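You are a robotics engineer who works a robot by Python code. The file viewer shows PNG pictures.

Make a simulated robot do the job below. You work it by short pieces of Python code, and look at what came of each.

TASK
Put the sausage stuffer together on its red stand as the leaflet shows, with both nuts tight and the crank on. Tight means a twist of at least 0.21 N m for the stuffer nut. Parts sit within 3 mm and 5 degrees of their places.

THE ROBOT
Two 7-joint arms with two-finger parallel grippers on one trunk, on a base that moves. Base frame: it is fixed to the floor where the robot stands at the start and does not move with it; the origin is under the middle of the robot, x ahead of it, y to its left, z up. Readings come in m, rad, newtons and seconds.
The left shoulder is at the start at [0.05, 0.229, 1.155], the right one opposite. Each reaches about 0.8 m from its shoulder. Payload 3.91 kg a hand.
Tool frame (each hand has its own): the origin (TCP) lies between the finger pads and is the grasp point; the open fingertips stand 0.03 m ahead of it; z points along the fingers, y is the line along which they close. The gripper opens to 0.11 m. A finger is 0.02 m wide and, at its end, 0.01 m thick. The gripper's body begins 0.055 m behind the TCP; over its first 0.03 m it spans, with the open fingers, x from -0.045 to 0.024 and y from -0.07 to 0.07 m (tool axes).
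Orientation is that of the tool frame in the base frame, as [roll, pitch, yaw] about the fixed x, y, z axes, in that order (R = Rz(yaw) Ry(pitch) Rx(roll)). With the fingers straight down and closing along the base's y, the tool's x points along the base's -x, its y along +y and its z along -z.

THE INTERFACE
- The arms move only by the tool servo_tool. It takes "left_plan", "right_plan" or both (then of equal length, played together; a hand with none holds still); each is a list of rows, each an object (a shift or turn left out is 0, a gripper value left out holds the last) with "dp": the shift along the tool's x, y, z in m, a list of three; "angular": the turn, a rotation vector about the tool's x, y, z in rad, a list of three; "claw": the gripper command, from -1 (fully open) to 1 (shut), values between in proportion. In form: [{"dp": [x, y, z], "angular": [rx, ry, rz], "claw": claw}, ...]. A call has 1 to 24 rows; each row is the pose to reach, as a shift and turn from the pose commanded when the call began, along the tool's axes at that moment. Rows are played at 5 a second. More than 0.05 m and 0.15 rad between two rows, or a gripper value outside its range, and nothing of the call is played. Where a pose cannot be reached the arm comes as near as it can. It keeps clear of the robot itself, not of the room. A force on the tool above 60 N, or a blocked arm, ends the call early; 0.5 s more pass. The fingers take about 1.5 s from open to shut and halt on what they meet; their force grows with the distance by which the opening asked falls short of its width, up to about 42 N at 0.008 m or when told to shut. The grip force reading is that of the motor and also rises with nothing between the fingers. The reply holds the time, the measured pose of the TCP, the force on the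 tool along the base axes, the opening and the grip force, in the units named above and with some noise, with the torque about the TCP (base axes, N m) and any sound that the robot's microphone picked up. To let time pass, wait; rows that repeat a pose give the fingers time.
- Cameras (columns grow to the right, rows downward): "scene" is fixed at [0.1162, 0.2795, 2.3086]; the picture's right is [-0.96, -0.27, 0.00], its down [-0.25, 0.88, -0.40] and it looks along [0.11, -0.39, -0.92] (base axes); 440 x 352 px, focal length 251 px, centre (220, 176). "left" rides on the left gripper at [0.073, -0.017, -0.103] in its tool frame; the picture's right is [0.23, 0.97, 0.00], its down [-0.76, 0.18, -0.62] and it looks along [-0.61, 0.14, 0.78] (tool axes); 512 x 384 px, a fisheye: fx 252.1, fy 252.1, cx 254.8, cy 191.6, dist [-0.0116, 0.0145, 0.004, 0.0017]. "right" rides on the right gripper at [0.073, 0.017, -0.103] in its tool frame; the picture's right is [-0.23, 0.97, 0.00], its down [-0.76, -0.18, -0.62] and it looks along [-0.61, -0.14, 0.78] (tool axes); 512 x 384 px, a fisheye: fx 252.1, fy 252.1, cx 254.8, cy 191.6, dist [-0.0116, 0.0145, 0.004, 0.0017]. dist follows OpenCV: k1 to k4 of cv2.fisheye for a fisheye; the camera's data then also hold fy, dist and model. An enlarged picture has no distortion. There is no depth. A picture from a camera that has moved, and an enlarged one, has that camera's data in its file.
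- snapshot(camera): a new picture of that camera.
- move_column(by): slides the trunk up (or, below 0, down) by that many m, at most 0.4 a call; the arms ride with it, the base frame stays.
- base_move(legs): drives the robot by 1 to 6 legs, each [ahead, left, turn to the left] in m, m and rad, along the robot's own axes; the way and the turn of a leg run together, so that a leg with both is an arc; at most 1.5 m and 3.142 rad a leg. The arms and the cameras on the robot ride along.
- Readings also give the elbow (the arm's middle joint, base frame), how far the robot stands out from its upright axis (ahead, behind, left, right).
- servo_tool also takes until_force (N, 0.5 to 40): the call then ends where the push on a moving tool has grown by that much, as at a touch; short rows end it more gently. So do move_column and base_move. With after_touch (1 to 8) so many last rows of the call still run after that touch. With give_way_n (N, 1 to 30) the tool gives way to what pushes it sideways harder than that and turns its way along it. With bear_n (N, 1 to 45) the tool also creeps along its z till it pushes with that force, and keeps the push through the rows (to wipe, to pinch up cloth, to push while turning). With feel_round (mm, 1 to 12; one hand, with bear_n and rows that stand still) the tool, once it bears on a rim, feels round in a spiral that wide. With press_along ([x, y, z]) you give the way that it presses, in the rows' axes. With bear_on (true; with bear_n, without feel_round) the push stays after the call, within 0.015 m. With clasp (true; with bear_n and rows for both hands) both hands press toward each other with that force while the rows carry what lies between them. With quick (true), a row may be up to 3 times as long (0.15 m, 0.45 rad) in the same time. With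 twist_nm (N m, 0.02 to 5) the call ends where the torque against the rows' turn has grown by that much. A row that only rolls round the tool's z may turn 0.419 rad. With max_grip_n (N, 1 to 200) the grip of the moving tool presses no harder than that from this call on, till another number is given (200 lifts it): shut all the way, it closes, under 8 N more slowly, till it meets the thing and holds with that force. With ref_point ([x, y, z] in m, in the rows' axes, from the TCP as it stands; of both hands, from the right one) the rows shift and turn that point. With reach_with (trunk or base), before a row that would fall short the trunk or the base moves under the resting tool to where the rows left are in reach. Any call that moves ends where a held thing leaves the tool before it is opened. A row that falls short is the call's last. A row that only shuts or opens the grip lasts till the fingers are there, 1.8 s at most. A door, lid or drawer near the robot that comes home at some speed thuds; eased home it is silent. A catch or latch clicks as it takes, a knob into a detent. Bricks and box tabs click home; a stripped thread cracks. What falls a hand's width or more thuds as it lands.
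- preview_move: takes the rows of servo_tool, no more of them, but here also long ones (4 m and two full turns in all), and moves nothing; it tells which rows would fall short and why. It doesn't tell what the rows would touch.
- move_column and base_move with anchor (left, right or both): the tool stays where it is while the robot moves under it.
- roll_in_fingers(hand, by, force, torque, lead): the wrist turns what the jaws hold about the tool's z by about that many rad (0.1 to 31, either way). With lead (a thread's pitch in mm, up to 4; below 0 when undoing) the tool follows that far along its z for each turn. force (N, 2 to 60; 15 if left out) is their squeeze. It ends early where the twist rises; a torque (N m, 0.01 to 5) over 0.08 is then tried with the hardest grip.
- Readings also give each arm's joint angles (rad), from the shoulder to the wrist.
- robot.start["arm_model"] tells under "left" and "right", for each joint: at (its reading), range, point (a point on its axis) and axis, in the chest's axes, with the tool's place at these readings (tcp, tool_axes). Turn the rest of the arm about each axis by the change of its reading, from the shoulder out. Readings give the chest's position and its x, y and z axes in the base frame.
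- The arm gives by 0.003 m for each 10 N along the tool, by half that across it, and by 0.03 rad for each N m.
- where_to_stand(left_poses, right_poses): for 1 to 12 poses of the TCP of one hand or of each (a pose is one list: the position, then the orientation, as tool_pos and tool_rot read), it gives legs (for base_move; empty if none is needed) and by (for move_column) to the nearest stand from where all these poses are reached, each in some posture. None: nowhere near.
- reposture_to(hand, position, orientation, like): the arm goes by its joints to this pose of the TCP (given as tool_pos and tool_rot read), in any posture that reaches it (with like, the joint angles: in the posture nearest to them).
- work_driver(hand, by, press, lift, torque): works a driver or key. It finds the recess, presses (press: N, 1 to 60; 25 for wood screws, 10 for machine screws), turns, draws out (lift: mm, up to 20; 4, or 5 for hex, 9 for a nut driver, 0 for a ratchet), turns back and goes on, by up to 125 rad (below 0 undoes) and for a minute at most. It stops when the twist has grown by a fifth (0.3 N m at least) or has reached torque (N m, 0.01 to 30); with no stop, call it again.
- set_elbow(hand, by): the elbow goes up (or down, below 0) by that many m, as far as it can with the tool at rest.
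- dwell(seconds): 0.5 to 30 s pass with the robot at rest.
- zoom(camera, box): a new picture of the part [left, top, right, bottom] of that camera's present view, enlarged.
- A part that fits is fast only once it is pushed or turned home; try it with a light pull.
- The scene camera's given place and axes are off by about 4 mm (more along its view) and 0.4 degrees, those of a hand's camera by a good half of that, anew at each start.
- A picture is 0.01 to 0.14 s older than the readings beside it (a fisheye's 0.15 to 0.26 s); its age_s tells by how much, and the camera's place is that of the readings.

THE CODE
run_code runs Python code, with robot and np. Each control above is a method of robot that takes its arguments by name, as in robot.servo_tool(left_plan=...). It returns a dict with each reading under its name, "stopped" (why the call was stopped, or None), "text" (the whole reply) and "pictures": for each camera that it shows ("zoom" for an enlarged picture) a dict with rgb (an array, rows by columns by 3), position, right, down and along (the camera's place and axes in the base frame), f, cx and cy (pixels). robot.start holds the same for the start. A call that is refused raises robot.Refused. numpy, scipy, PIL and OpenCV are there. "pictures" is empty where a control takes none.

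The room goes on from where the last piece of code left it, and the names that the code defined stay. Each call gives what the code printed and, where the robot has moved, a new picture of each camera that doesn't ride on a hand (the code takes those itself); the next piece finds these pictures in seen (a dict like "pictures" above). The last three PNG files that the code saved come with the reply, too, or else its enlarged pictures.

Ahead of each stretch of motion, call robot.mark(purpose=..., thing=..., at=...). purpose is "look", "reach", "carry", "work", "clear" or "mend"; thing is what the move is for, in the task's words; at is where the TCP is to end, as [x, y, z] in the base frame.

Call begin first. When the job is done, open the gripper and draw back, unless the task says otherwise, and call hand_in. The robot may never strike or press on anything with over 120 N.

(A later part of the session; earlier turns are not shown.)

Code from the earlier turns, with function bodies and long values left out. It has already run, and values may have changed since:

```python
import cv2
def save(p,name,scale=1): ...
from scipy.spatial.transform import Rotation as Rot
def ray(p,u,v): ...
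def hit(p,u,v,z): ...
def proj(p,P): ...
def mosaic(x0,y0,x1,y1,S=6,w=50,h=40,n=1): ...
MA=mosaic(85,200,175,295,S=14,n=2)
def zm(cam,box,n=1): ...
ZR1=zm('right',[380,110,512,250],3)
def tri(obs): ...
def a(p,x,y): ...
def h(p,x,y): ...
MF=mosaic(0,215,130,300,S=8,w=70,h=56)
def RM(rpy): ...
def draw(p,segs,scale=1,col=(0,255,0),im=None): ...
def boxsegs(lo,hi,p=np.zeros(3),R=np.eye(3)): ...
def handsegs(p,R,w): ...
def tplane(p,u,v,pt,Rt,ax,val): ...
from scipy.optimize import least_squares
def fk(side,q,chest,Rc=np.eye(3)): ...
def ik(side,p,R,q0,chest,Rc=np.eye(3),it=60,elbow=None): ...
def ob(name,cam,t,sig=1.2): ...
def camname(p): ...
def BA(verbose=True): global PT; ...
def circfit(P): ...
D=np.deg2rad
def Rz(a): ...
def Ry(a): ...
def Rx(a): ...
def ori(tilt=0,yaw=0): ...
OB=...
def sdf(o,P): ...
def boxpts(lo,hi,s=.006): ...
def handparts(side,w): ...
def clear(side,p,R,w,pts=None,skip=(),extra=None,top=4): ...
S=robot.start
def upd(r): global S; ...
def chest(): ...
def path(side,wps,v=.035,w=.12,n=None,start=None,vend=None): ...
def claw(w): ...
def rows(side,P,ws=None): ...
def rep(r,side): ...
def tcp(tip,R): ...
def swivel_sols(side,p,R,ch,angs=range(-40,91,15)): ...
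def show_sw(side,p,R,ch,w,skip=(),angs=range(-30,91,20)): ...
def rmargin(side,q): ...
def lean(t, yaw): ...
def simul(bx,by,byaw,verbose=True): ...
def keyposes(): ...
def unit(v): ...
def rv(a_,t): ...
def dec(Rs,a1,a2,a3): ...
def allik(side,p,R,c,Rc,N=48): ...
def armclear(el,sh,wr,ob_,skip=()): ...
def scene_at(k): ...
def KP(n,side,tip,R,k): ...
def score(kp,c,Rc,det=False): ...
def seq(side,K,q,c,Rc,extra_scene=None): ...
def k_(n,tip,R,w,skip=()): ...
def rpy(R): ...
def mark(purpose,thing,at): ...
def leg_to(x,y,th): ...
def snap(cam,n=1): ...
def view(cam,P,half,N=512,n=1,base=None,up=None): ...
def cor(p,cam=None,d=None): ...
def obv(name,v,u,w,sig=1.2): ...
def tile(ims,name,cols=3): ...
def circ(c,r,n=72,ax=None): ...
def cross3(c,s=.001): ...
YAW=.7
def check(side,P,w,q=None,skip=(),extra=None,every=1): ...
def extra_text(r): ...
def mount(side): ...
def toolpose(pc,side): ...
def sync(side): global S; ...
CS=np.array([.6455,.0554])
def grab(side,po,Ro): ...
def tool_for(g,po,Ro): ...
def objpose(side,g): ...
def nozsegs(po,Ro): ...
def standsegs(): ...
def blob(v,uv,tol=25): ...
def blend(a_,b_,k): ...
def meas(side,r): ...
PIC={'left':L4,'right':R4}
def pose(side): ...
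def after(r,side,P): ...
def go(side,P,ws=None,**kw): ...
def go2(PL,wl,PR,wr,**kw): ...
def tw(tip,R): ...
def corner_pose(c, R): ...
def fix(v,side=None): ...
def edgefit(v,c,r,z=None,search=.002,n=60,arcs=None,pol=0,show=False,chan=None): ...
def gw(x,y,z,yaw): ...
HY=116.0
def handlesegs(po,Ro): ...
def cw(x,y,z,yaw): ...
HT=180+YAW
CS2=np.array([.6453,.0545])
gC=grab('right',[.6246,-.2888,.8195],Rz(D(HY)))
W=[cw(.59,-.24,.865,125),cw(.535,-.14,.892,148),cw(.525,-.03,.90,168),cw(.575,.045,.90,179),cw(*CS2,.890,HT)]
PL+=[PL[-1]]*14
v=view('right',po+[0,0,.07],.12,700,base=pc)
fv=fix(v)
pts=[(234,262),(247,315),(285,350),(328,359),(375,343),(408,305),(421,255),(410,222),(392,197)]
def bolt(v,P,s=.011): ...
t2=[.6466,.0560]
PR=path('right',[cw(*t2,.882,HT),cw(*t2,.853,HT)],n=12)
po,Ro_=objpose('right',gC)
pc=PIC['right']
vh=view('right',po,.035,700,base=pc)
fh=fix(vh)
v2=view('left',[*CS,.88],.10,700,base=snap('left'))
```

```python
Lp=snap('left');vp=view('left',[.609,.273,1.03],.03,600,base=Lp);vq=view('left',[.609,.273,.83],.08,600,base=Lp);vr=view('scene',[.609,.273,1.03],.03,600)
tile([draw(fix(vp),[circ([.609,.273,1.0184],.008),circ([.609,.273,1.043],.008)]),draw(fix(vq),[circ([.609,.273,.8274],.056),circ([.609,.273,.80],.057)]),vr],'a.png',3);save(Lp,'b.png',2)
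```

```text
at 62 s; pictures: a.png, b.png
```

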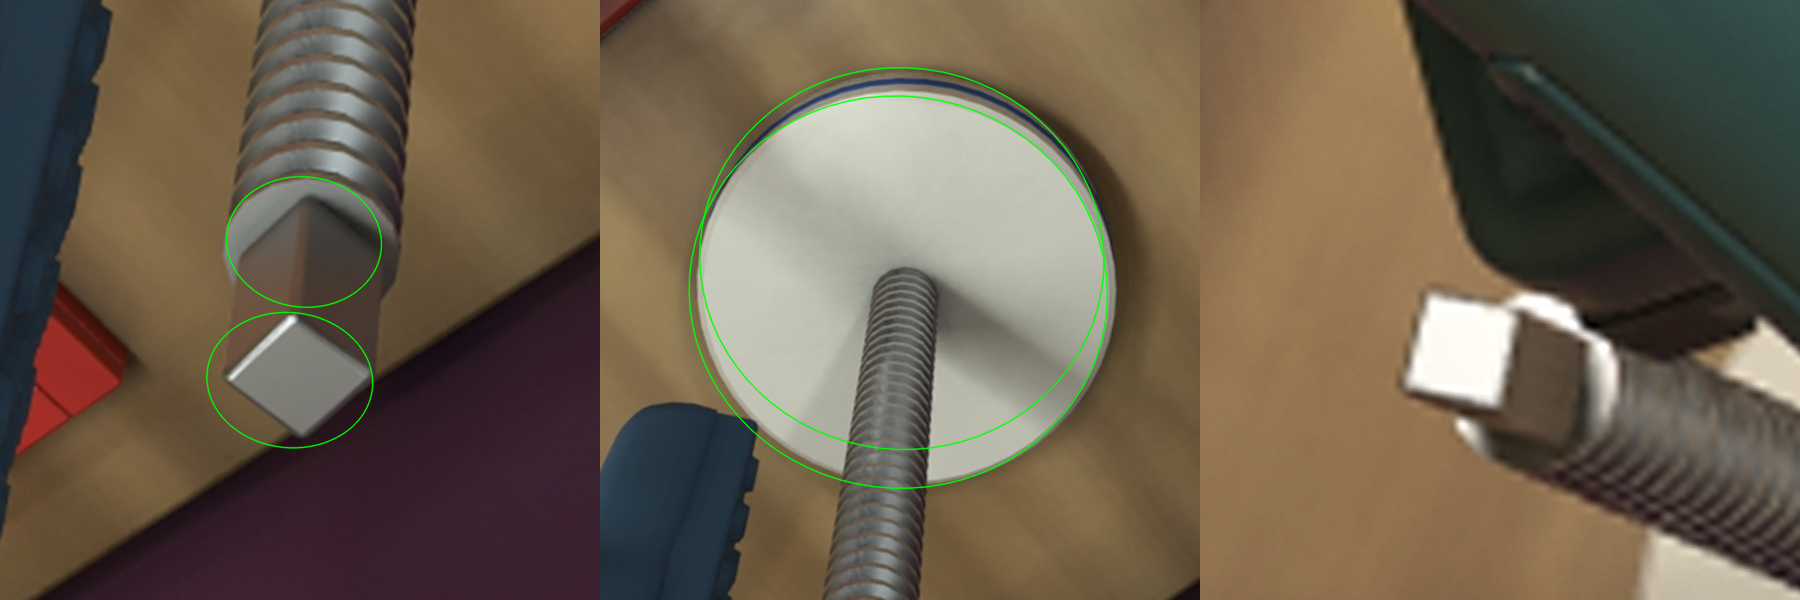

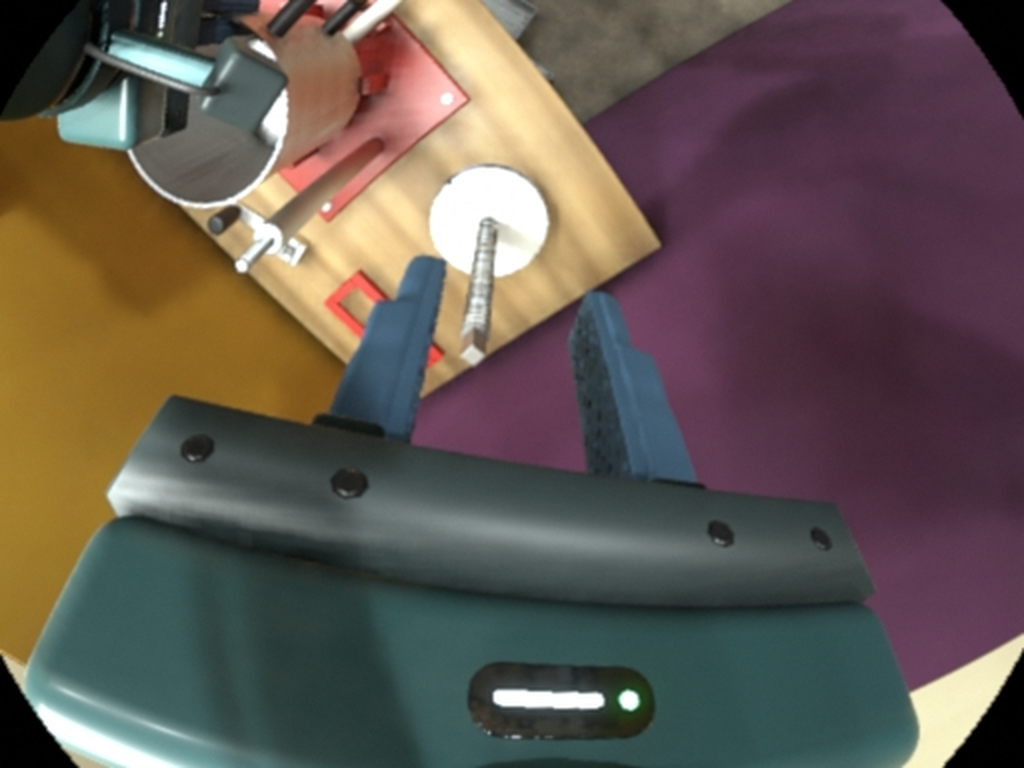

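```python
fp=fix(vp);sq=[(292,314),(373,374),(301,438),(223,377)]
top=tri([(fp,297,376),(cor(vr),1459-1200,351)]);print(top)
def sqfit(v,uv,z):
    P=np.array([hit(v,*u,z) for u in uv]);e=np.roll(P,-1,0)-P;an=np.arctan2(e[:,1],e[:,0]);return P.mean(0),np.degrees(np.angle(np.exp(4j*an).mean())/4),np.linalg.norm(e,axis=1)
print(sqfit(fp,sq,top[0][2]),sqfit(cor(vr),[(225,293),(316,306),(299,407),(203,388)],top[0][2]))
print(edgefit(fix(vq),[.609,.273,.8274],.055,search=.003),edgefit(cor(MA,'scene'),[.609,.273,.8274],.055,search=.003))
OB['cyl']=('c',CS,.06,.861,1.012);OB['handle']=('b',[.538,.046,.895],[.59,.064,1.0])
for k in('noz','spig','gask'): OB.pop(k,None)
p,R=pose('right')
P1=[(p+[0,0,-.0015],R)]*2+path('right',[(p+[0,0,.065],R),(p+[-.035,-.035,.10],Rz(D(-12))@R)],n=6)
W=[tw([.54,-.12,1.085],ori(12,65)),tw([.575,-.21,1.05],ori(30,15))]
P2=path('right',W,v=.035,w=.12,start=P1[-1]);print(len(P2))
check('right',P1+P2,.024,skip=[('finger','cyl')],every=2)
```

```text
(array([0.6082, 0.2728, 1.0435]), array([0.3, 0.3]))
(array([0.6078, 0.2728, 1.0435]), np.float64(9.11611125126626), array([0.0102, 0.0105, 0.0103, 0.0101])) (array([0.6084, 0.2724, 1.0435]), np.float64(12.466490660117215), array([0.0097, 0.0102, 0.0104, 0.0097]))
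(array([0.6067, 0.2729]), np.float64(0.05566), np.float64(0.00023), 44) (array([0.6073, 0.2727]), np.float64(0.05609), np.float64(0.0002), 50)
17
0 [0.597 0.021 0.999] e0 m0.49 j2 elb [ 0.57 -0.27  1.25] [(13, 'finger', 'handle'), (21, 'body', 'postR'), (26, 'body', 'studR')]
2 [0.597 0.021 1.014] e0 m0.49 j2 elb [ 0.57 -0.27  1.26] [(15, 'finger', 'handle'), (26, 'body', 'studR'), (27, 'body', 'postR')]
4 [0.597 0.021 1.066] e0 m0.51 j2 elb [ 0.57 -0.28  1.28] [(39, 'finger', 'handle'), (46, 'body', 'studR'), (55, 'finger', 'postR')]
6 [ 0.569 -0.006  1.097] e0 m0.50 j6 elb [ 0.58 -0.31  1.3 ] [(52, 'finger', 'studR'), (53, 'finger', 'postR'), (75, 'body', 'studR')]
8 [ 0.559 -0.02   1.103] e0 m0.51 j6 elb [ 0.58 -0.32  1.31] [(56, 'finger', 'studR'), (59, 'finger', 'postR'), (78, 'body', 'studR')]
10 [ 0.549 -0.052  1.109] e0 m0.55 j6 elb [ 0.59 -0.36  1.31] [(70, 'finger', 'studR'), (72, 'finger', 'postR'), (91, 'body', 'studR')]
12 [ 0.542 -0.082  1.113] e0 m0.60 j6 elb [ 0.59 -0.4   1.32] [(85, 'finger', 'studR'), (86, 'finger', 'postR'), (93, 'elbow', 'leaf')]
14 [ 0.538 -0.111  1.114] e0 m0.46 j4 elb [ 0.58 -0.44  1.32] [(97, 'elbow', 'leaf'), (103, 'finger', 'studR'), (104, 'finger', 'postR')]
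16 [ 0.538 -0.137  1.114] e0 m0.34 j4 elb [ 0.58 -0.47  1.31] [(103, 'elbow', 'leaf'), (123, 'finger', 'postR'), (123, 'upper', 'leaf')]
18 [ 0.54  -0.161  1.108] e0 m0.22 j4 elb [ 0.57 -0.49  1.31] [(110, 'elbow', 'leaf'), (130, 'upper', 'leaf'), (138, 'fore', 'leaf')]
20 [ 0.546 -0.183  1.098] e0 m0.13 j4 elb [ 0.56 -0.51  1.31] [(115, 'elbow', 'leaf'), (135, 'upper', 'leaf'), (143, 'fore', 'leaf')]
22 [ 0.554 -0.204  1.085] e0 m0.08 j4 elb [ 0.56 -0.52  1.3 ] [(118, 'elbow', 'leaf'), (138, 'upper', 'leaf'), (146, 'fore', 'leaf')]
24 [ 0.561 -0.214  1.076] e0 m0.06 j4 elb [ 0.56 -0.52  1.29] [(119, 'elbow', 'leaf'), (139, 'upper', 'leaf'), (147, 'fore', 'leaf')]
at 62 s; pictures: none, as the robot has not moved
```

```python
PI=np.array([.6078,.2728]);SQ=9.5
p,R=pose('right')
mark('clear','cylinder',P1[-1][0])
go('right',P1,[0,.022]+[.022]*6)
W=[tw([.555,-.12,1.075],ori(10,65)),tw([.61,-.20,1.03],ori(25,15))]
P2=path('right',W,v=.035,w=.12,n=17)
Rp=ori(0,272);pp_=np.array([*PI,1.005])
PL=path('left',[(pp_+[-.004,-.004,.10],ori(0,262)),(pp_+[0,0,.05],Rp)],n=16);PL+=[PL[-1]]
check('left',PL,.045,every=4);check('right',P2,.04,every=8)
mark('reach','piston',pp_)
go2(PL,.045,P2,.04)
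pc=PIC['left'];p,R=pose('left')
vp=view('left',[*PI,1.02],.04,700,base=pc);vc=view('right',[*CS,.95],.14,700,base=PIC['right'])
tile([draw(fix(vp),[circ([*PI,1.0184],.009)]+handsegs(p,R,S['left_width'])[:24]),draw(fix(vc),[circ([*CS,1.012],.06),circ([*CS,.861],.06)]+handlesegs(np.array([*CS,.861]),Rz(D(HT))))],'a.png',2)
```

```text
t 64.2 stopped None pos [ 0.5613 -0.0126  1.1025] rot [3.141, 0.003, 1.963] F [0.7, 0.6, -0.8] T [-0.01, 0.02, 0.01] w 0.0215 grip 0.2 elb [0.5805, -0.3129, 1.3059] q [1.693, 0.22, -1.662, 1.506, -1.449, 1.518, -0.271] chest [0.1403, -0.2014, 1.2713]
  >> ["right joints allow a turn about the tool's z of: [3.316, -2.618]"]
   right meas-aim mm [-0.3  2.1  1.6] mrad [-1.4  5.3 -7.2]
0 [0.539 0.213 1.179] e0 m0.28 j6 elb [0.25 0.29 1.32] [(44, 'elbow', 'wallL'), (64, 'upper', 'wallL'), (72, 'fore', 'wallL')]
4 [0.57  0.24  1.167] e0 m0.30 j6 elb [0.27 0.28 1.32] [(58, 'elbow', 'wallL'), (78, 'upper', 'wallL'), (86, 'fore', 'wallL')]
8 [0.593 0.259 1.138] e0 m0.36 j6 elb [0.29 0.26 1.3 ] [(62, 'finger', 'spindle'), (71, 'elbow', 'wallL'), (91, 'upper', 'wallL')]
12 [0.605 0.27  1.096] e0 m0.43 j6 elb [0.3  0.26 1.28] [(22, 'finger', 'spindle'), (79, 'elbow', 'wallL'), (80, 'wrist', 'wallL')]
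16 [0.608 0.273 1.055] e0 m0.50 j6 elb [0.31 0.25 1.26] [(12, 'finger', 'spindle'), (64, 'body', 'spindle'), (74, 'cam', 'studL')]
0 [ 0.56  -0.02   1.102] e0 m0.50 j6 elb [ 0.58 -0.32  1.31] [(49, 'finger', 'studR'), (51, 'finger', 'postR'), (64, 'finger', 'cyl')]
8 [ 0.553 -0.135  1.104] e0 m0.42 j4 elb [ 0.58 -0.46  1.31] [(102, 'elbow', 'leaf'), (111, 'finger', 'postR'), (113, 'finger', 'studR')]
16 [ 0.598 -0.203  1.057] e0 m0.25 j4 elb [ 0.56 -0.52  1.28] [(101, 'cam', 'leaf'), (115, 'finger', 'shelf'), (118, 'elbow', 'leaf')]
t 68.5 stopped None pos [0.6069 0.271  1.055 ] rot [3.14, -0.006, -1.54] F [0.5, 0.0, 0.4] T [0.02, -0.03, 0.0] w 0.0453 grip 0.1 elb [0.3078, 0.2544, 1.2607] q [1.545, 0.459, -1.618, 0.876, -1.545, 1.513, -1.538] chest [0.1403, -0.2014, 1.2709]
t 68.5 stopped None pos [ 0.5985 -0.2036  1.0584] rot [3.141, -0.43, 0.265] F [0.1, 0.4, -0.8] T [-0.01, -0.01, 0.0] w 0.04 grip 0.0 elb [0.5644, -0.5182, 1.2845] q [1.646, 0.902, -1.805, 2.258, -2.082, 1.396, 1.585] chest [0.1403, -0.2014, 1.2709]
  >> ["left joints allow a turn about the tool's z of: [1.396, -4.538]", "right joints allow a turn about the tool's z of: [1.571, -4.887]"]
   left meas-aim mm [-0.4 -1.1 -0. ] mrad [-5.9  1.7 -3.3]
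   right meas-aim mm [1.  0.3 1. ] mrad [-2.2  7.2  2. ]
at 69 s; pictures: scene, a.png
```

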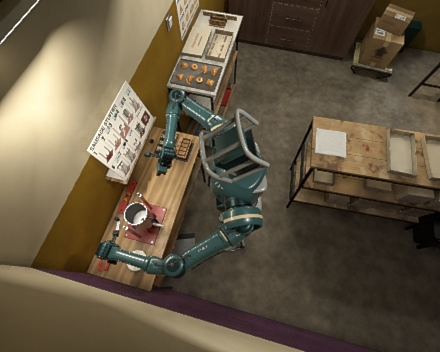

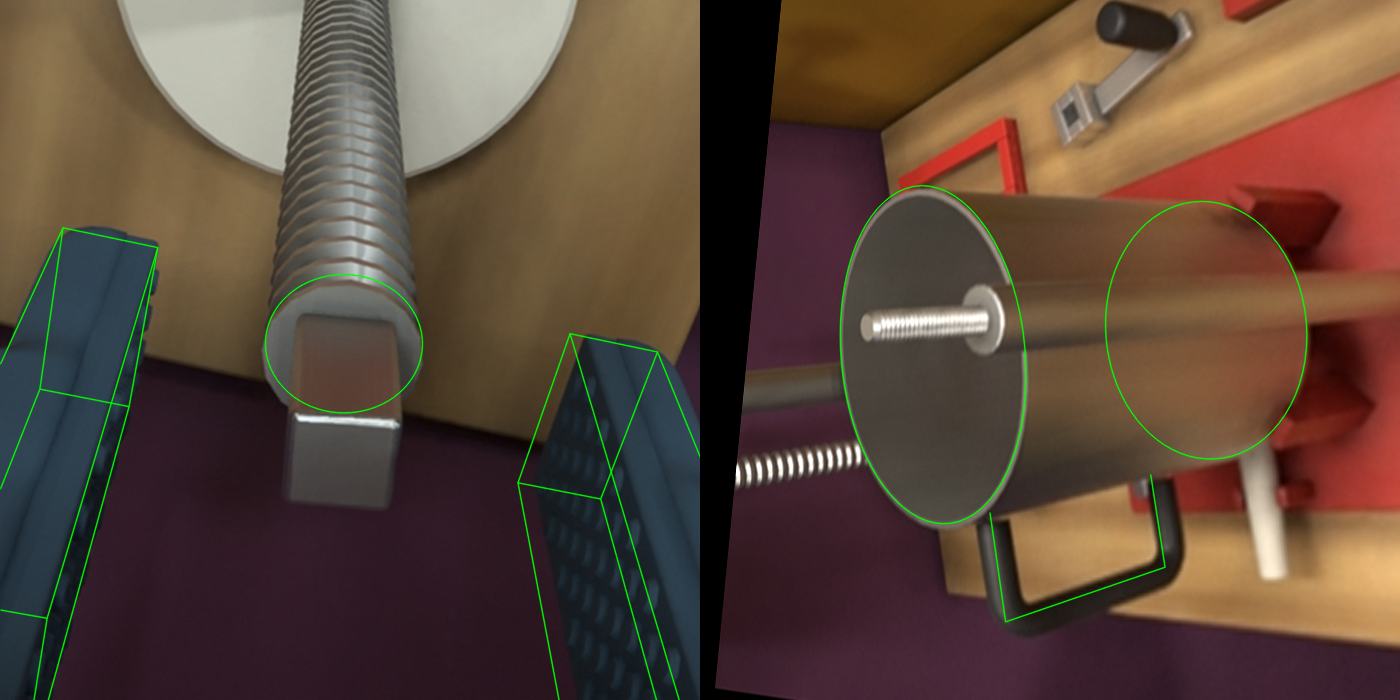

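```python
pp_=np.array([.6087,.2734,1.005])
PL=path('left',[(pp_,Rp)],n=5);PL+=[PL[-1]]*2
go('left',PL,[.04,.036,.032,.03,.03,.03,0])
p,R=pose('left')
mark('carry','piston',[*CS,1.069])
PL=path('left',[(p+[0,0,.02],R)],n=4);PL+=[PL[-1]]*3
go('left',PL,0)
p,R=pose('left');pc=PIC['left']
vp=view('left',p+[0,0,.025],.03,700,base=pc);vq=view('left',p+[0,0,-.18],.075,700,base=pc);fq=fix(vq)
print(p,edgefit(fq,p+[0,0,-.1776],.056,search=.003))
tile([draw(fix(vp),[circ(p+[0,0,.0134],.009)]),draw(fq,[circ(p+[0,0,-.1776],.056),circ(p+[0,0,-.205],.0575)])],'a.png',2)
```

```text
t 70.7 stopped None pos [0.6101 0.272  1.0043] rot [3.14, 0.001, -1.539] F [-1.9, -1.3, 0.8] T [-0.04, 0.07, 0.0] w 0.0176 grip 25.4 elb [0.317, 0.246, 1.2336] q [1.461, 0.426, -1.634, 0.815, -1.571, 1.424, -1.562] chest [0.1399, -0.2016, 1.2709]
  >> ["left joints allow a turn about the tool's z of: [1.396, -4.538]"]
   left meas-aim mm [ 1.3 -0.9 -1. ] mrad [ 1.3  1.8 -2.9]
t 72.1 stopped None pos [0.6098 0.2729 1.0221] rot [3.14, 0.001, -1.539] F [-0.4, -0.2, -9.7] T [0.01, -0.08, 0.01] w 0.0176 grip 25.3 elb [0.3098, 0.2464, 1.2474] q [1.492, 0.438, -1.627, 0.84, -1.566, 1.457, -1.552] chest [0.1413, -0.201, 1.2697]
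  >> ["left joints allow a turn about the tool's z of: [1.396, -4.538]"]
   left meas-aim mm [ 0.5  0.5 -2.3] mrad [ 0.4  0.5 -1.8]
[0.6093 0.2732 1.0238] (array([0.6079, 0.2707]), np.float64(0.05604), np.float64(9e-05), 51)
at 72 s; pictures: scene, a.png
```

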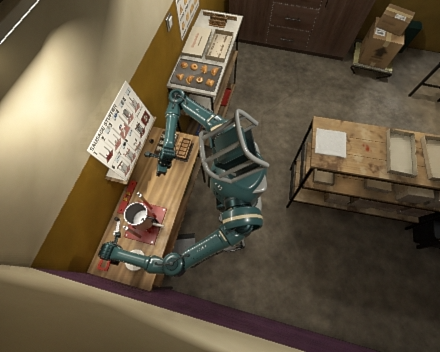

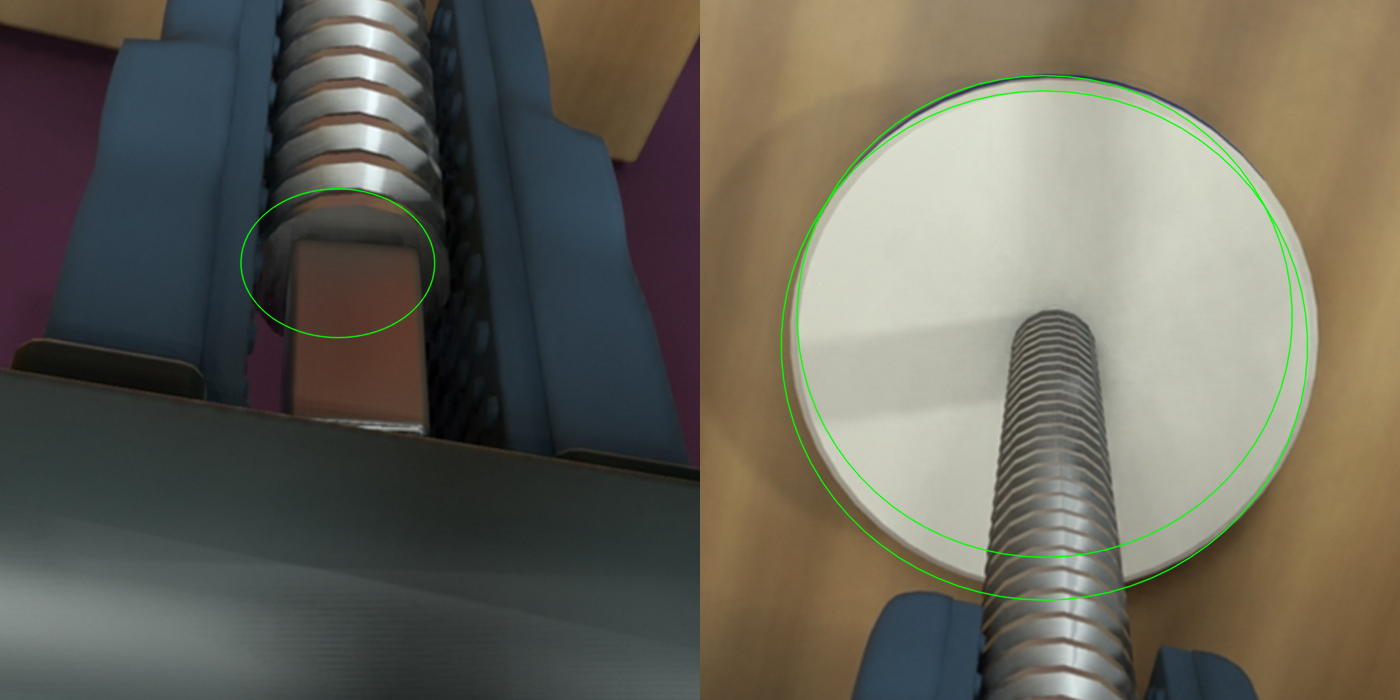

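```python
gP=grab('left',[.6077,.2703,.8192],Rz(D(SQ)))
for k in('piston','spindle'): OB.pop(k,None)
pispts=np.vstack([circ([0,0,z],.0575,36) for z in(0,.027)]+[circ([0,0,0],r_,18) for r_ in(.02,.04)]);ex=gP[0]+pispts@gP[1].T
def pw(x,y,z,yaw): return tool_for(gP,[x,y,z],Rz(D(yaw)))
CS2=np.array([.6455,.055])
W=[pw(.585,.25,.92,7),pw(.548,.17,1.02,4),pw(.565,.085,1.04,2),pw(*CS2,1.028,YAW)]
PL=path('left',W,v=.022,n=22)
check('left',PL,.018,extra=ex,every=2)
print(robot.preview_move(left_plan=rows('left',PL))['text'])
```

```text
0 [0.608 0.273 1.032] e0 m0.53 j6 elb [0.31 0.25 1.25] [(28, 'load', 'table'), (46, 'load', 'plate'), (55, 'cam', 'studL')]
2 [0.6   0.268 1.071] e0 m0.47 j6 elb [0.3  0.26 1.27] [(62, 'load', 'postL'), (67, 'load', 'plate'), (67, 'load', 'studL')]
4 [0.591 0.258 1.109] e0 m0.40 j6 elb [0.29 0.27 1.29] [(56, 'load', 'postL'), (62, 'load', 'studL'), (66, 'elbow', 'wallL')]
6 [0.58  0.245 1.144] e0 m0.34 j6 elb [0.28 0.27 1.3 ] [(50, 'load', 'postL'), (56, 'load', 'studL'), (62, 'elbow', 'wallL')]
8 [0.566 0.223 1.18 ] e0 m0.27 j6 elb [0.27 0.28 1.32] [(43, 'load', 'postL'), (49, 'load', 'studL'), (58, 'elbow', 'wallL')]
10 [0.553 0.195 1.211] e0 m0.22 j6 elb [0.27 0.28 1.33] [(37, 'load', 'postL'), (43, 'load', 'studL'), (48, 'load', 'cyl')]
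12 [0.55  0.163 1.228] e0 m0.19 j6 elb [0.28 0.27 1.34] [(28, 'load', 'cyl'), (31, 'load', 'postL'), (36, 'load', 'studL')]
14 [0.557 0.119 1.24 ] e0 m0.18 j6 elb [0.3  0.25 1.35] [(23, 'load', 'cyl'), (28, 'load', 'postL'), (34, 'load', 'studL')]
16 [0.568 0.086 1.245] e0 m0.19 j6 elb [0.32 0.23 1.36] [(28, 'load', 'cyl'), (33, 'load', 'postL'), (39, 'load', 'studL')]
18 [0.597 0.067 1.242] e0 m0.20 j6 elb [0.34 0.2  1.36] [(25, 'load', 'cyl'), (27, 'load', 'postL'), (33, 'load', 'studL')]
20 [0.64  0.058 1.234] e0 m0.21 j6 elb [0.36 0.16 1.35] [(18, 'load', 'cyl'), (23, 'load', 'postL'), (25, 'load', 'postR')]
21 [0.648 0.058 1.233] e0 m0.21 j6 elb [0.37 0.15 1.35] [(16, 'load', 'cyl'), (23, 'load', 'postL'), (23, 'load', 'postR')]
every row is in reach
at 72 s; pictures: scene
```

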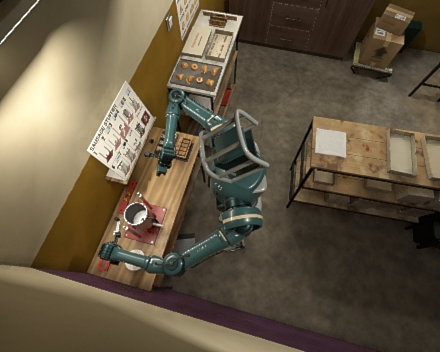

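```python
W[-1]=pw(*CS2,1.024,YAW)
PL=path('left',W,v=.022,n=22);PL+=[PL[-1]]*2
go('left',PL,0,max_grip_n=200)
po,Ro_=objpose('left',gP);pc=PIC['left'];print(po)
vq=view('left',po+[0,0,.01],.08,900,base=pc,n=2);fq=fix(vq)
print('disc',edgefit(fq,po+[0,0,.027],.056,search=.003))
Rr=snap('right');vc=view('right',[*CS,1.04],.10,900,base=Rr,n=2)
tile([draw(fq,[circ(po+[0,0,.027],.056),circ(po+[0,0,.0],.0575)],im=draw(fq,[circ([*CS2,1.012],.06),circ([*CS2,1.012],.058)],col=(0,255,255))),vc],'a.png',2)
```

```text
t 77.7 stopped None pos [0.6473 0.0579 1.2297] rot [3.14, 0.002, -1.69] F [0.4, -0.8, -9.4] T [0.0, 0.0, -0.02] w 0.0175 grip 42.3 elb [0.3678, 0.1526, 1.3543] q [1.836, 0.066, -1.532, 0.848, -1.407, 1.785, -1.3] chest [0.1414, -0.2014, 1.2699]
  >> ["left joints allow a turn about the tool's z of: [1.571, -4.363]"]
   left meas-aim mm [-0.6  0.4  1. ] mrad [ 0.7 -0.   1.9]
[0.6453 0.0552 1.0243]
disc (array([0.6454, 0.0555]), np.float64(0.05614), np.float64(6e-05), 47)
at 78 s; pictures: scene, a.png
```

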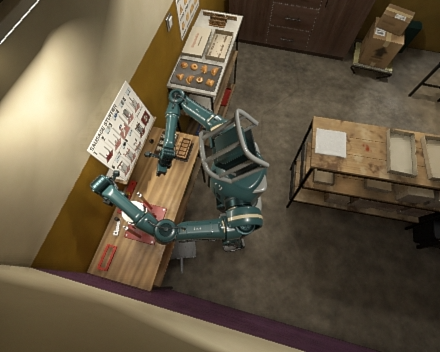

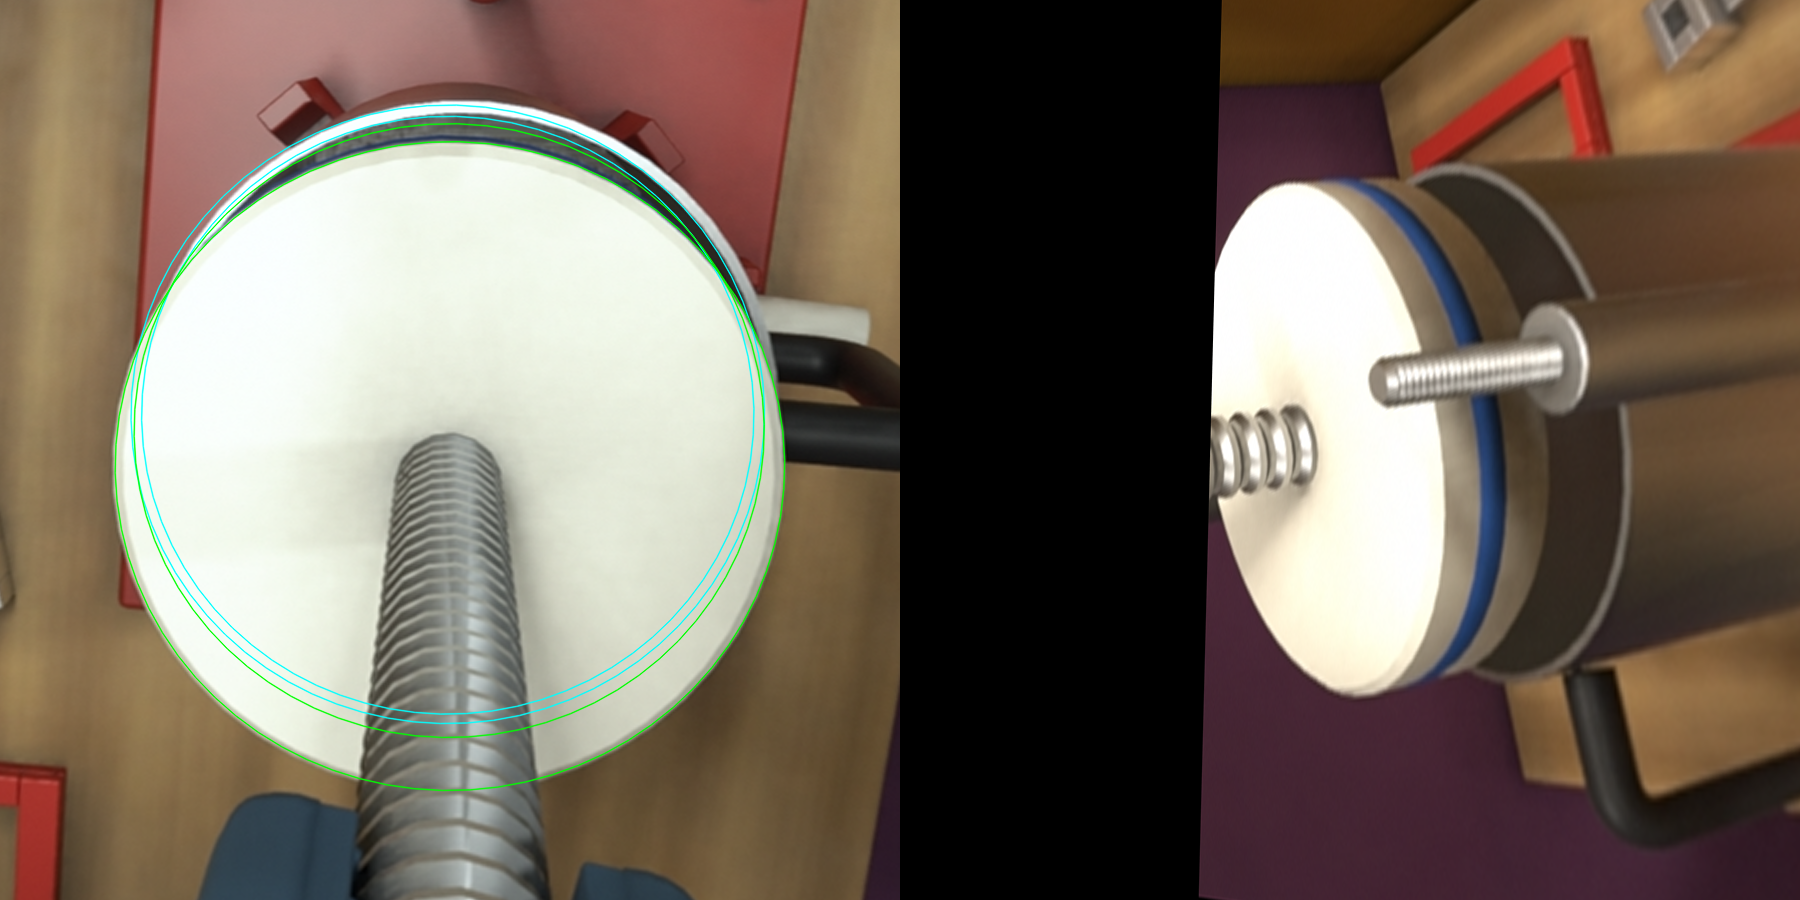

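```python
def edgepts(v,c,r,arcs,search=.002,pol=0,step=3):
    c=np.array(c,float);im=cv2.GaussianBlur(v['rgb'].astype(np.float32),(0,0),1.2);P=[];s=np.linspace(-search,search,81)
    for t in D(np.concatenate([np.arange(a_,b_+.1,step) for a_,b_ in arcs])):
        X=c+np.outer(r+s,[np.cos(t),np.sin(t),0]);uv=proj(v,X).astype(np.float32)
        pr=cv2.remap(im,uv[None,:,0],uv[None,:,1],cv2.INTER_LINEAR)[0];g=np.gradient(pr,axis=0)
        g=np.linalg.norm(g,axis=1) if not pol else pol*g.sum(1)
        g=np.convolve(g,np.ones(5)/5,'same');P.append(X[3+np.argmax(g[3:-3])])
    return np.array(P)
def fixr(P,r):
    s=least_squares(lambda c:(np.linalg.norm(P[:,:2]-c,axis=1)-r)*1e3,P[:,:2].mean(0)*0+CS if r>.05 else P[:,:2].mean(0),loss='soft_l1',f_scale=.1);return s.x,np.round(np.median(np.abs(s.fun)),3)
for z in(1.010,1.012,1.014):
    P=edgepts(fq,[*CS2,z],.0607,[(195,335)],pol=-1);print(z,fixr(P,.0602),circfit(P))
fc=fix(vc)
Pr=edgepts(fc,[*CS2,1.012],.060,[(185,260),(285,370)],pol=-1,search=.003);print('right cam rim',fixr(Pr,.0602))
tile([draw(fc,[circ(po+[0,0,.027],.056),circ(po+[0,0,.016],.0572),circ(po,.054),[po,po+[0,0,.1]]],im=draw(fc,[circ([*CS2,1.012],.06)],col=(0,255,255)))],'a.png',1)
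```

```text
1.01 (array([0.6433, 0.0542]), np.float64(0.101)) (array([0.6438, 0.0523]), np.float64(0.058510513420923324), np.float64(0.0007097043405306135))
1.012 (array([0.6433, 0.0542]), np.float64(0.06)) (array([0.6437, 0.0529]), np.float64(0.05897640677392648), np.float64(0.0007891300403900811))
1.014 (array([0.6434, 0.0542]), np.float64(0.072)) (array([0.6436, 0.0529]), np.float64(0.059068399900491425), np.float64(0.0006743170736867807))
right cam rim (array([0.644 , 0.0554]), np.float64(0.249))
at 78 s; pictures: a.png
```

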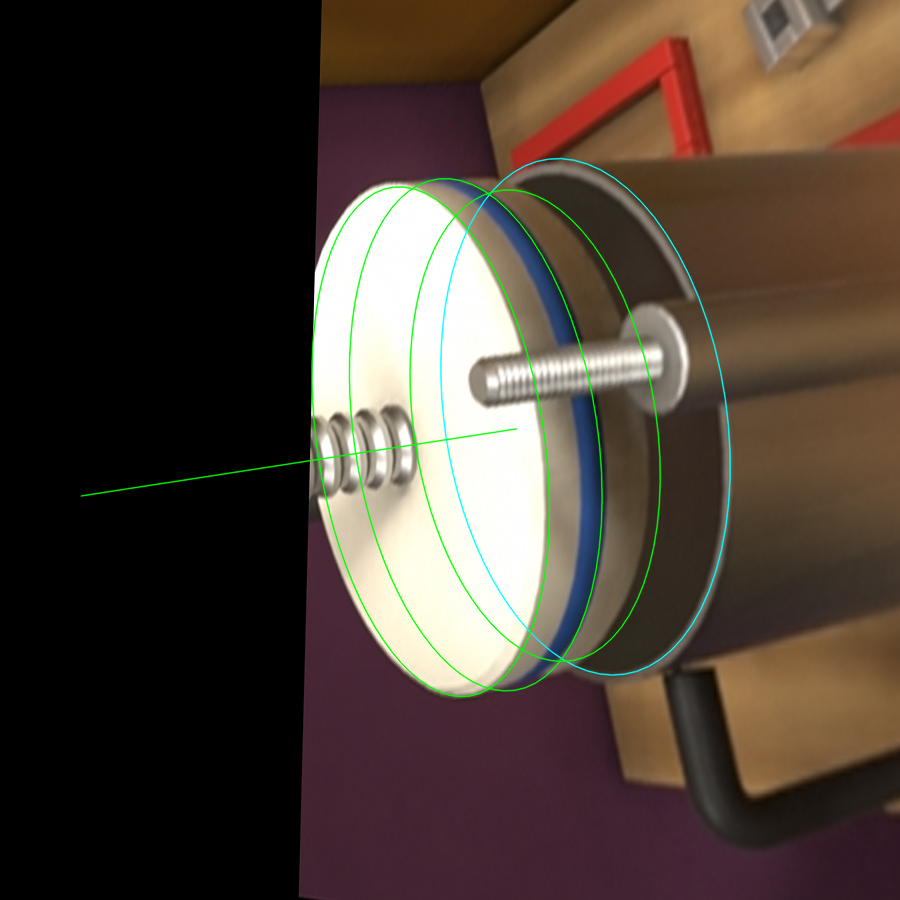

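```python
gP=(gP[0]+pose('left')[1].T@np.array([.0001,.0003,0]),gP[1]);t2=[.6434,.0542]
mark('work','piston',pw(*t2,.864,YAW)[0])
PL=[pw(*t2,z,YAW) for z in [1.022,1.018]+list(np.linspace(1.012,.857,22))]
go('left',PL,0,until_force=7)
po,Ro_=objpose('left',gP);pc=PIC['left'];print(po)
vq=view('left',[*CS,.99],.08,900,base=pc);fq=fix(vq)
tile([draw(fq,[circ(po+[0,0,.027],.056)],im=draw(fq,[circ([*t2,1.012],.06),circ([*t2,1.012],.058)],col=(0,255,255)))],'a.png',1)
```

```text
t 85.3 stopped stopped in row 24 (left hand): the force on the tool changed by as much as was asked; the commanded pose now lies on the row's line, as far along as the tool got pos [0.6448 0.0571 1.0699] rot [3.142, 0.004, -1.69] F [0.6, 0.2, -7.7] T [0.01, -0.03, 0.0] w 0.0175 grip 42.5 elb [0.3677, 0.1747, 1.2734] q [1.583, 0.141, -1.634, 1.031, -1.531, 1.524, -1.216] chest [0.1413, -0.2015, 1.2699]
  >> ["left joints allow a turn about the tool's z of: [1.745, -4.189]", "stopped in row 24 (left hand): the force on the tool changed by as much as was asked; the commanded pose now lies on the row's line, as far along as the tool got"]
   left meas-aim mm [-0.8  1.6  8.6] mrad [ 1.7 -1.5  1.4]
[0.643  0.0562 0.8656]
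at 85 s; pictures: scene, a.png
```

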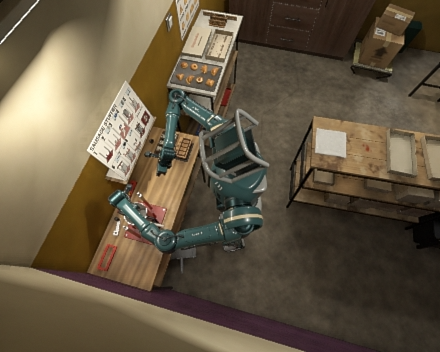

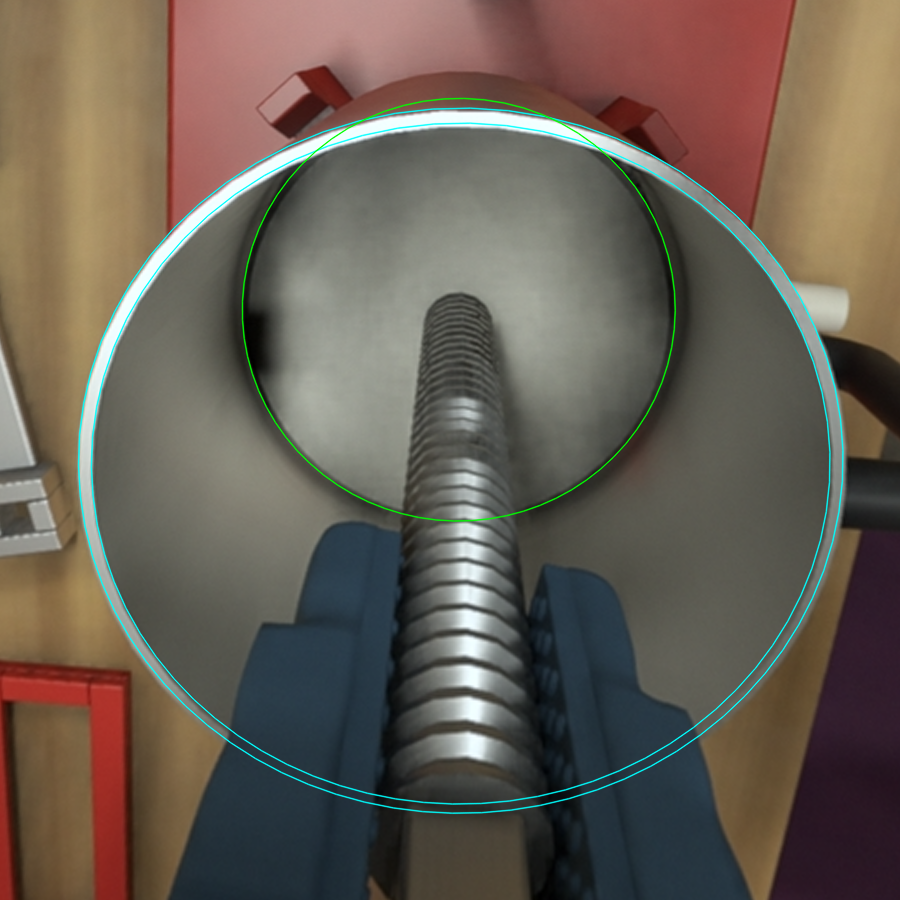

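```python
p,R=pose('left')
PL=[(p+[0,0,-.002],R)]*2+path('left',[(p+[0,0,.07],R),(p+[.005,.005,.11],R)],n=6);PL+=[PL[-1]]
mark('clear','piston',PL[-1][0])
go('left',PL,[0,.04]+[.045]*7)
pc=PIC['left'];L7=pc
vs_=view('left',[*CS,1.10],.03,600,base=pc);vbar=view('left',[.83,-.05,.82],.09,600,base=pc);vw=view('left',[.86,.40,.85],.12,600,base=pc)
tile([draw(fix(vs_),[circ([*CS,1.084],.009),circ([*CS,1.109],.007)]),vbar,vw],'a.png',3);save(pc,'b.png',2)
```

```text
t 88.3 stopped None pos [0.6496 0.0621 1.1788] rot [3.142, 0.002, -1.69] F [0.8, 0.6, -0.1] T [-0.03, 0.01, -0.02] w 0.0445 grip 0.1 elb [0.3675, 0.1587, 1.3253] q [1.751, 0.094, -1.555, 0.908, -1.449, 1.705, -1.283] chest [0.1407, -0.2015, 1.2704]
  >> ["left joints allow a turn about the tool's z of: [1.571, -4.363]"]
   left meas-aim mm [ 0.9 -1.6 -1. ] mrad [-1.4 -0.3 -0.2]
at 88 s; pictures: scene, a.png, b.png
```

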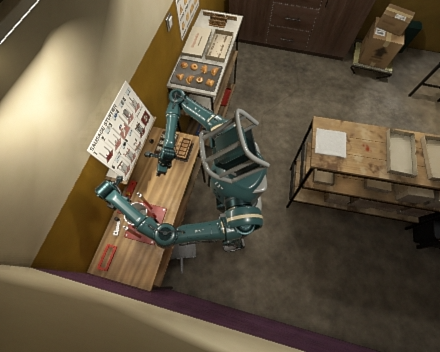

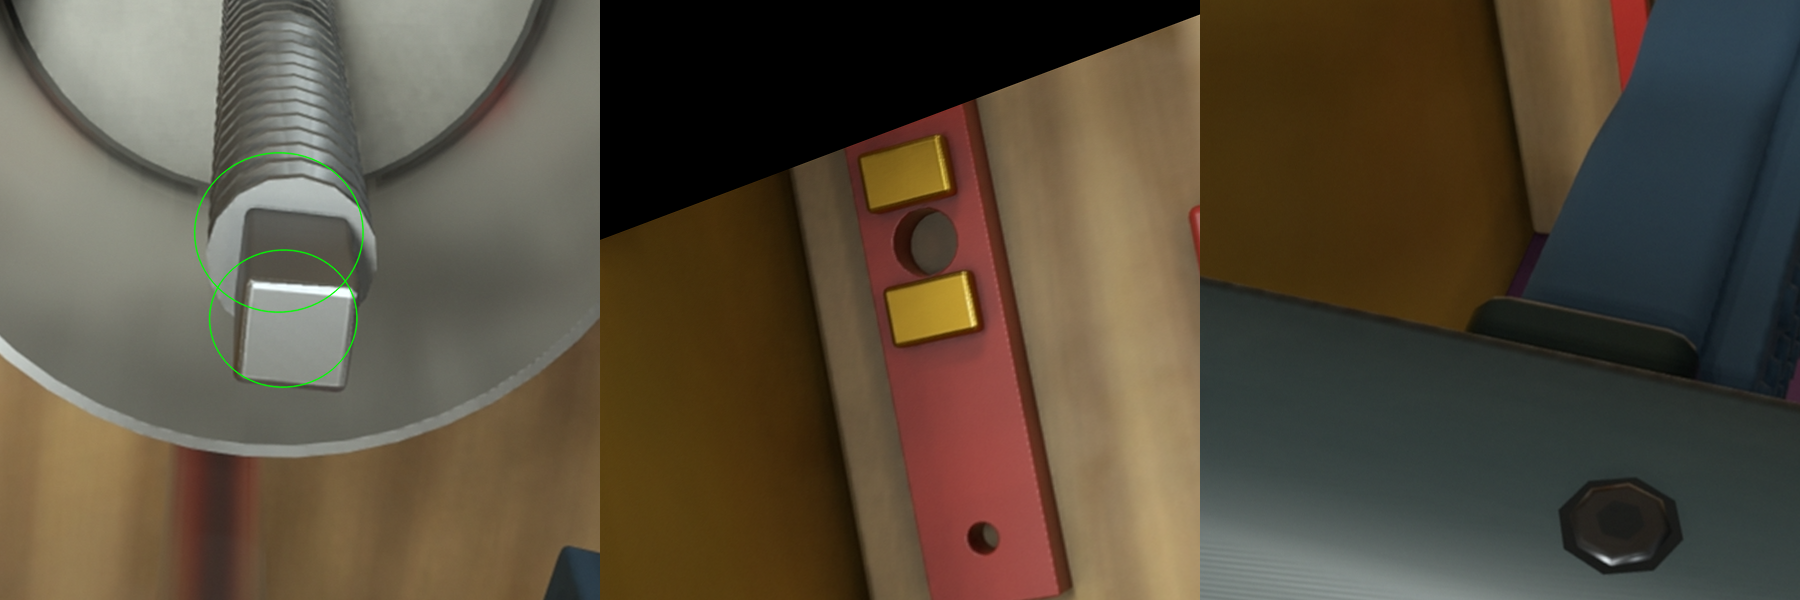

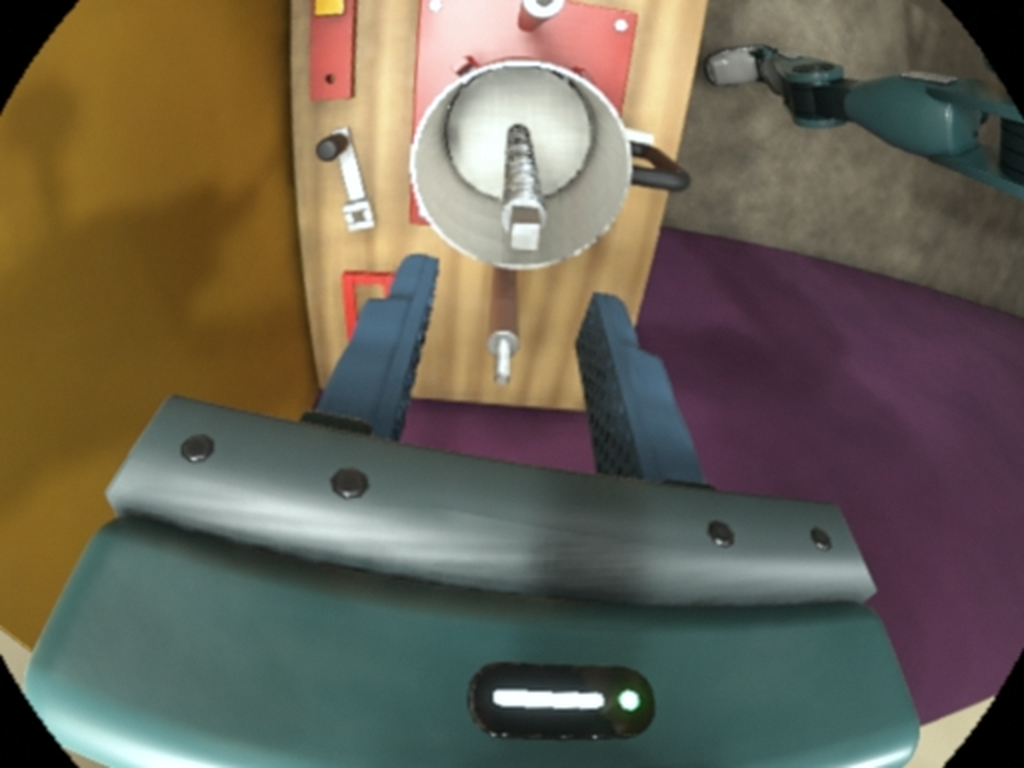

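```python
print(sqfit(fix(vs_),[(250,282),(355,287),(346,388),(241,383)],1.108))
print(edgefit(fix(vs_),[.644,.0562,1.083],.0088,search=.002,arcs=[(170,370)]))
def az(v,uvs):
    d=np.array([ray(v,*u)[:2] for u in uvs]);d/=np.linalg.norm(d,axis=1)[:,None];print('  az',np.degrees(np.arctan2(d[:,1],d[:,0])),v['position']);return v['position'][:2],unit(d.mean(0))
zr=cor(ZR1,'right')
Ls=[az(cor(MF,'scene'),[(240,421),(500,446),(660,464)]),az(zr,[a(zr,1024,735)[1:],a(zr,800,611)[1:],a(zr,570,483)[1:]]),az(fix(vw),[(347,234),(308,297)]) ,az(fix(vw),[(336,236),(306,297)]),az(fc,[(470,85),(400,85),(325,85)])]
def inter(Ls):
    A=sum(np.eye(2)-np.outer(d,d) for o,d in Ls);b=sum((np.eye(2)-np.outer(d,d))@o for o,d in Ls);X=np.linalg.solve(A,b);return X,[round(float(d[0]*(X-o)[1]-d[1]*(X-o)[0])*1000,1) for o,d in Ls]
print(inter([Ls[0],Ls[1],Ls[4]]))
fb=fix(vbar);print('table back edge',hit(fb,192,175,.80),hit(fb,271,595,.80),'bar rear',hit(fb,246,152,.817),hit(fb,331,597,.817),'bar front',hit(fb,364,105,.817),hit(fb,455,570,.817))
MH=mosaic(150,20,260,150,S=7,w=70,h=56);save(MH,'a.png');save(PIC['right'],'b.png',2)
```

```text
(array([0.6438, 0.0573, 1.108 ]), np.float64(3.3844399061207353), array([0.01  , 0.0105, 0.0102, 0.0105]))
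(array([0.6437, 0.0584]), np.float64(0.00914), np.float64(5e-05), 48)
  az [10.2282 10.1578 10.2208] [0.1144 0.2789 2.3067]
  az [47.0758 47.0649 47.0775] [ 0.2488 -0.2455  1.3033]
  az [64.9579 64.4642] [ 0.6574 -0.0119  1.2821]
  az [64.4768 64.3731] [ 0.6574 -0.0119  1.2821]
  az [69.2546 69.1961 69.1368] [ 0.6244 -0.2157  1.1825]
(array([0.8631, 0.4139]), [0.3, -0.7, 0.5])
table back edge [ 0.8632 -0.0964  0.8   ] [0.862  0.0391 0.8   ] bar rear [ 0.837  -0.0963  0.817 ] [0.8358 0.0405 0.817 ] bar front [ 0.7973 -0.1015  0.817 ] [0.7963 0.0378 0.817 ]
at 88 s; pictures: a.png, b.png
```

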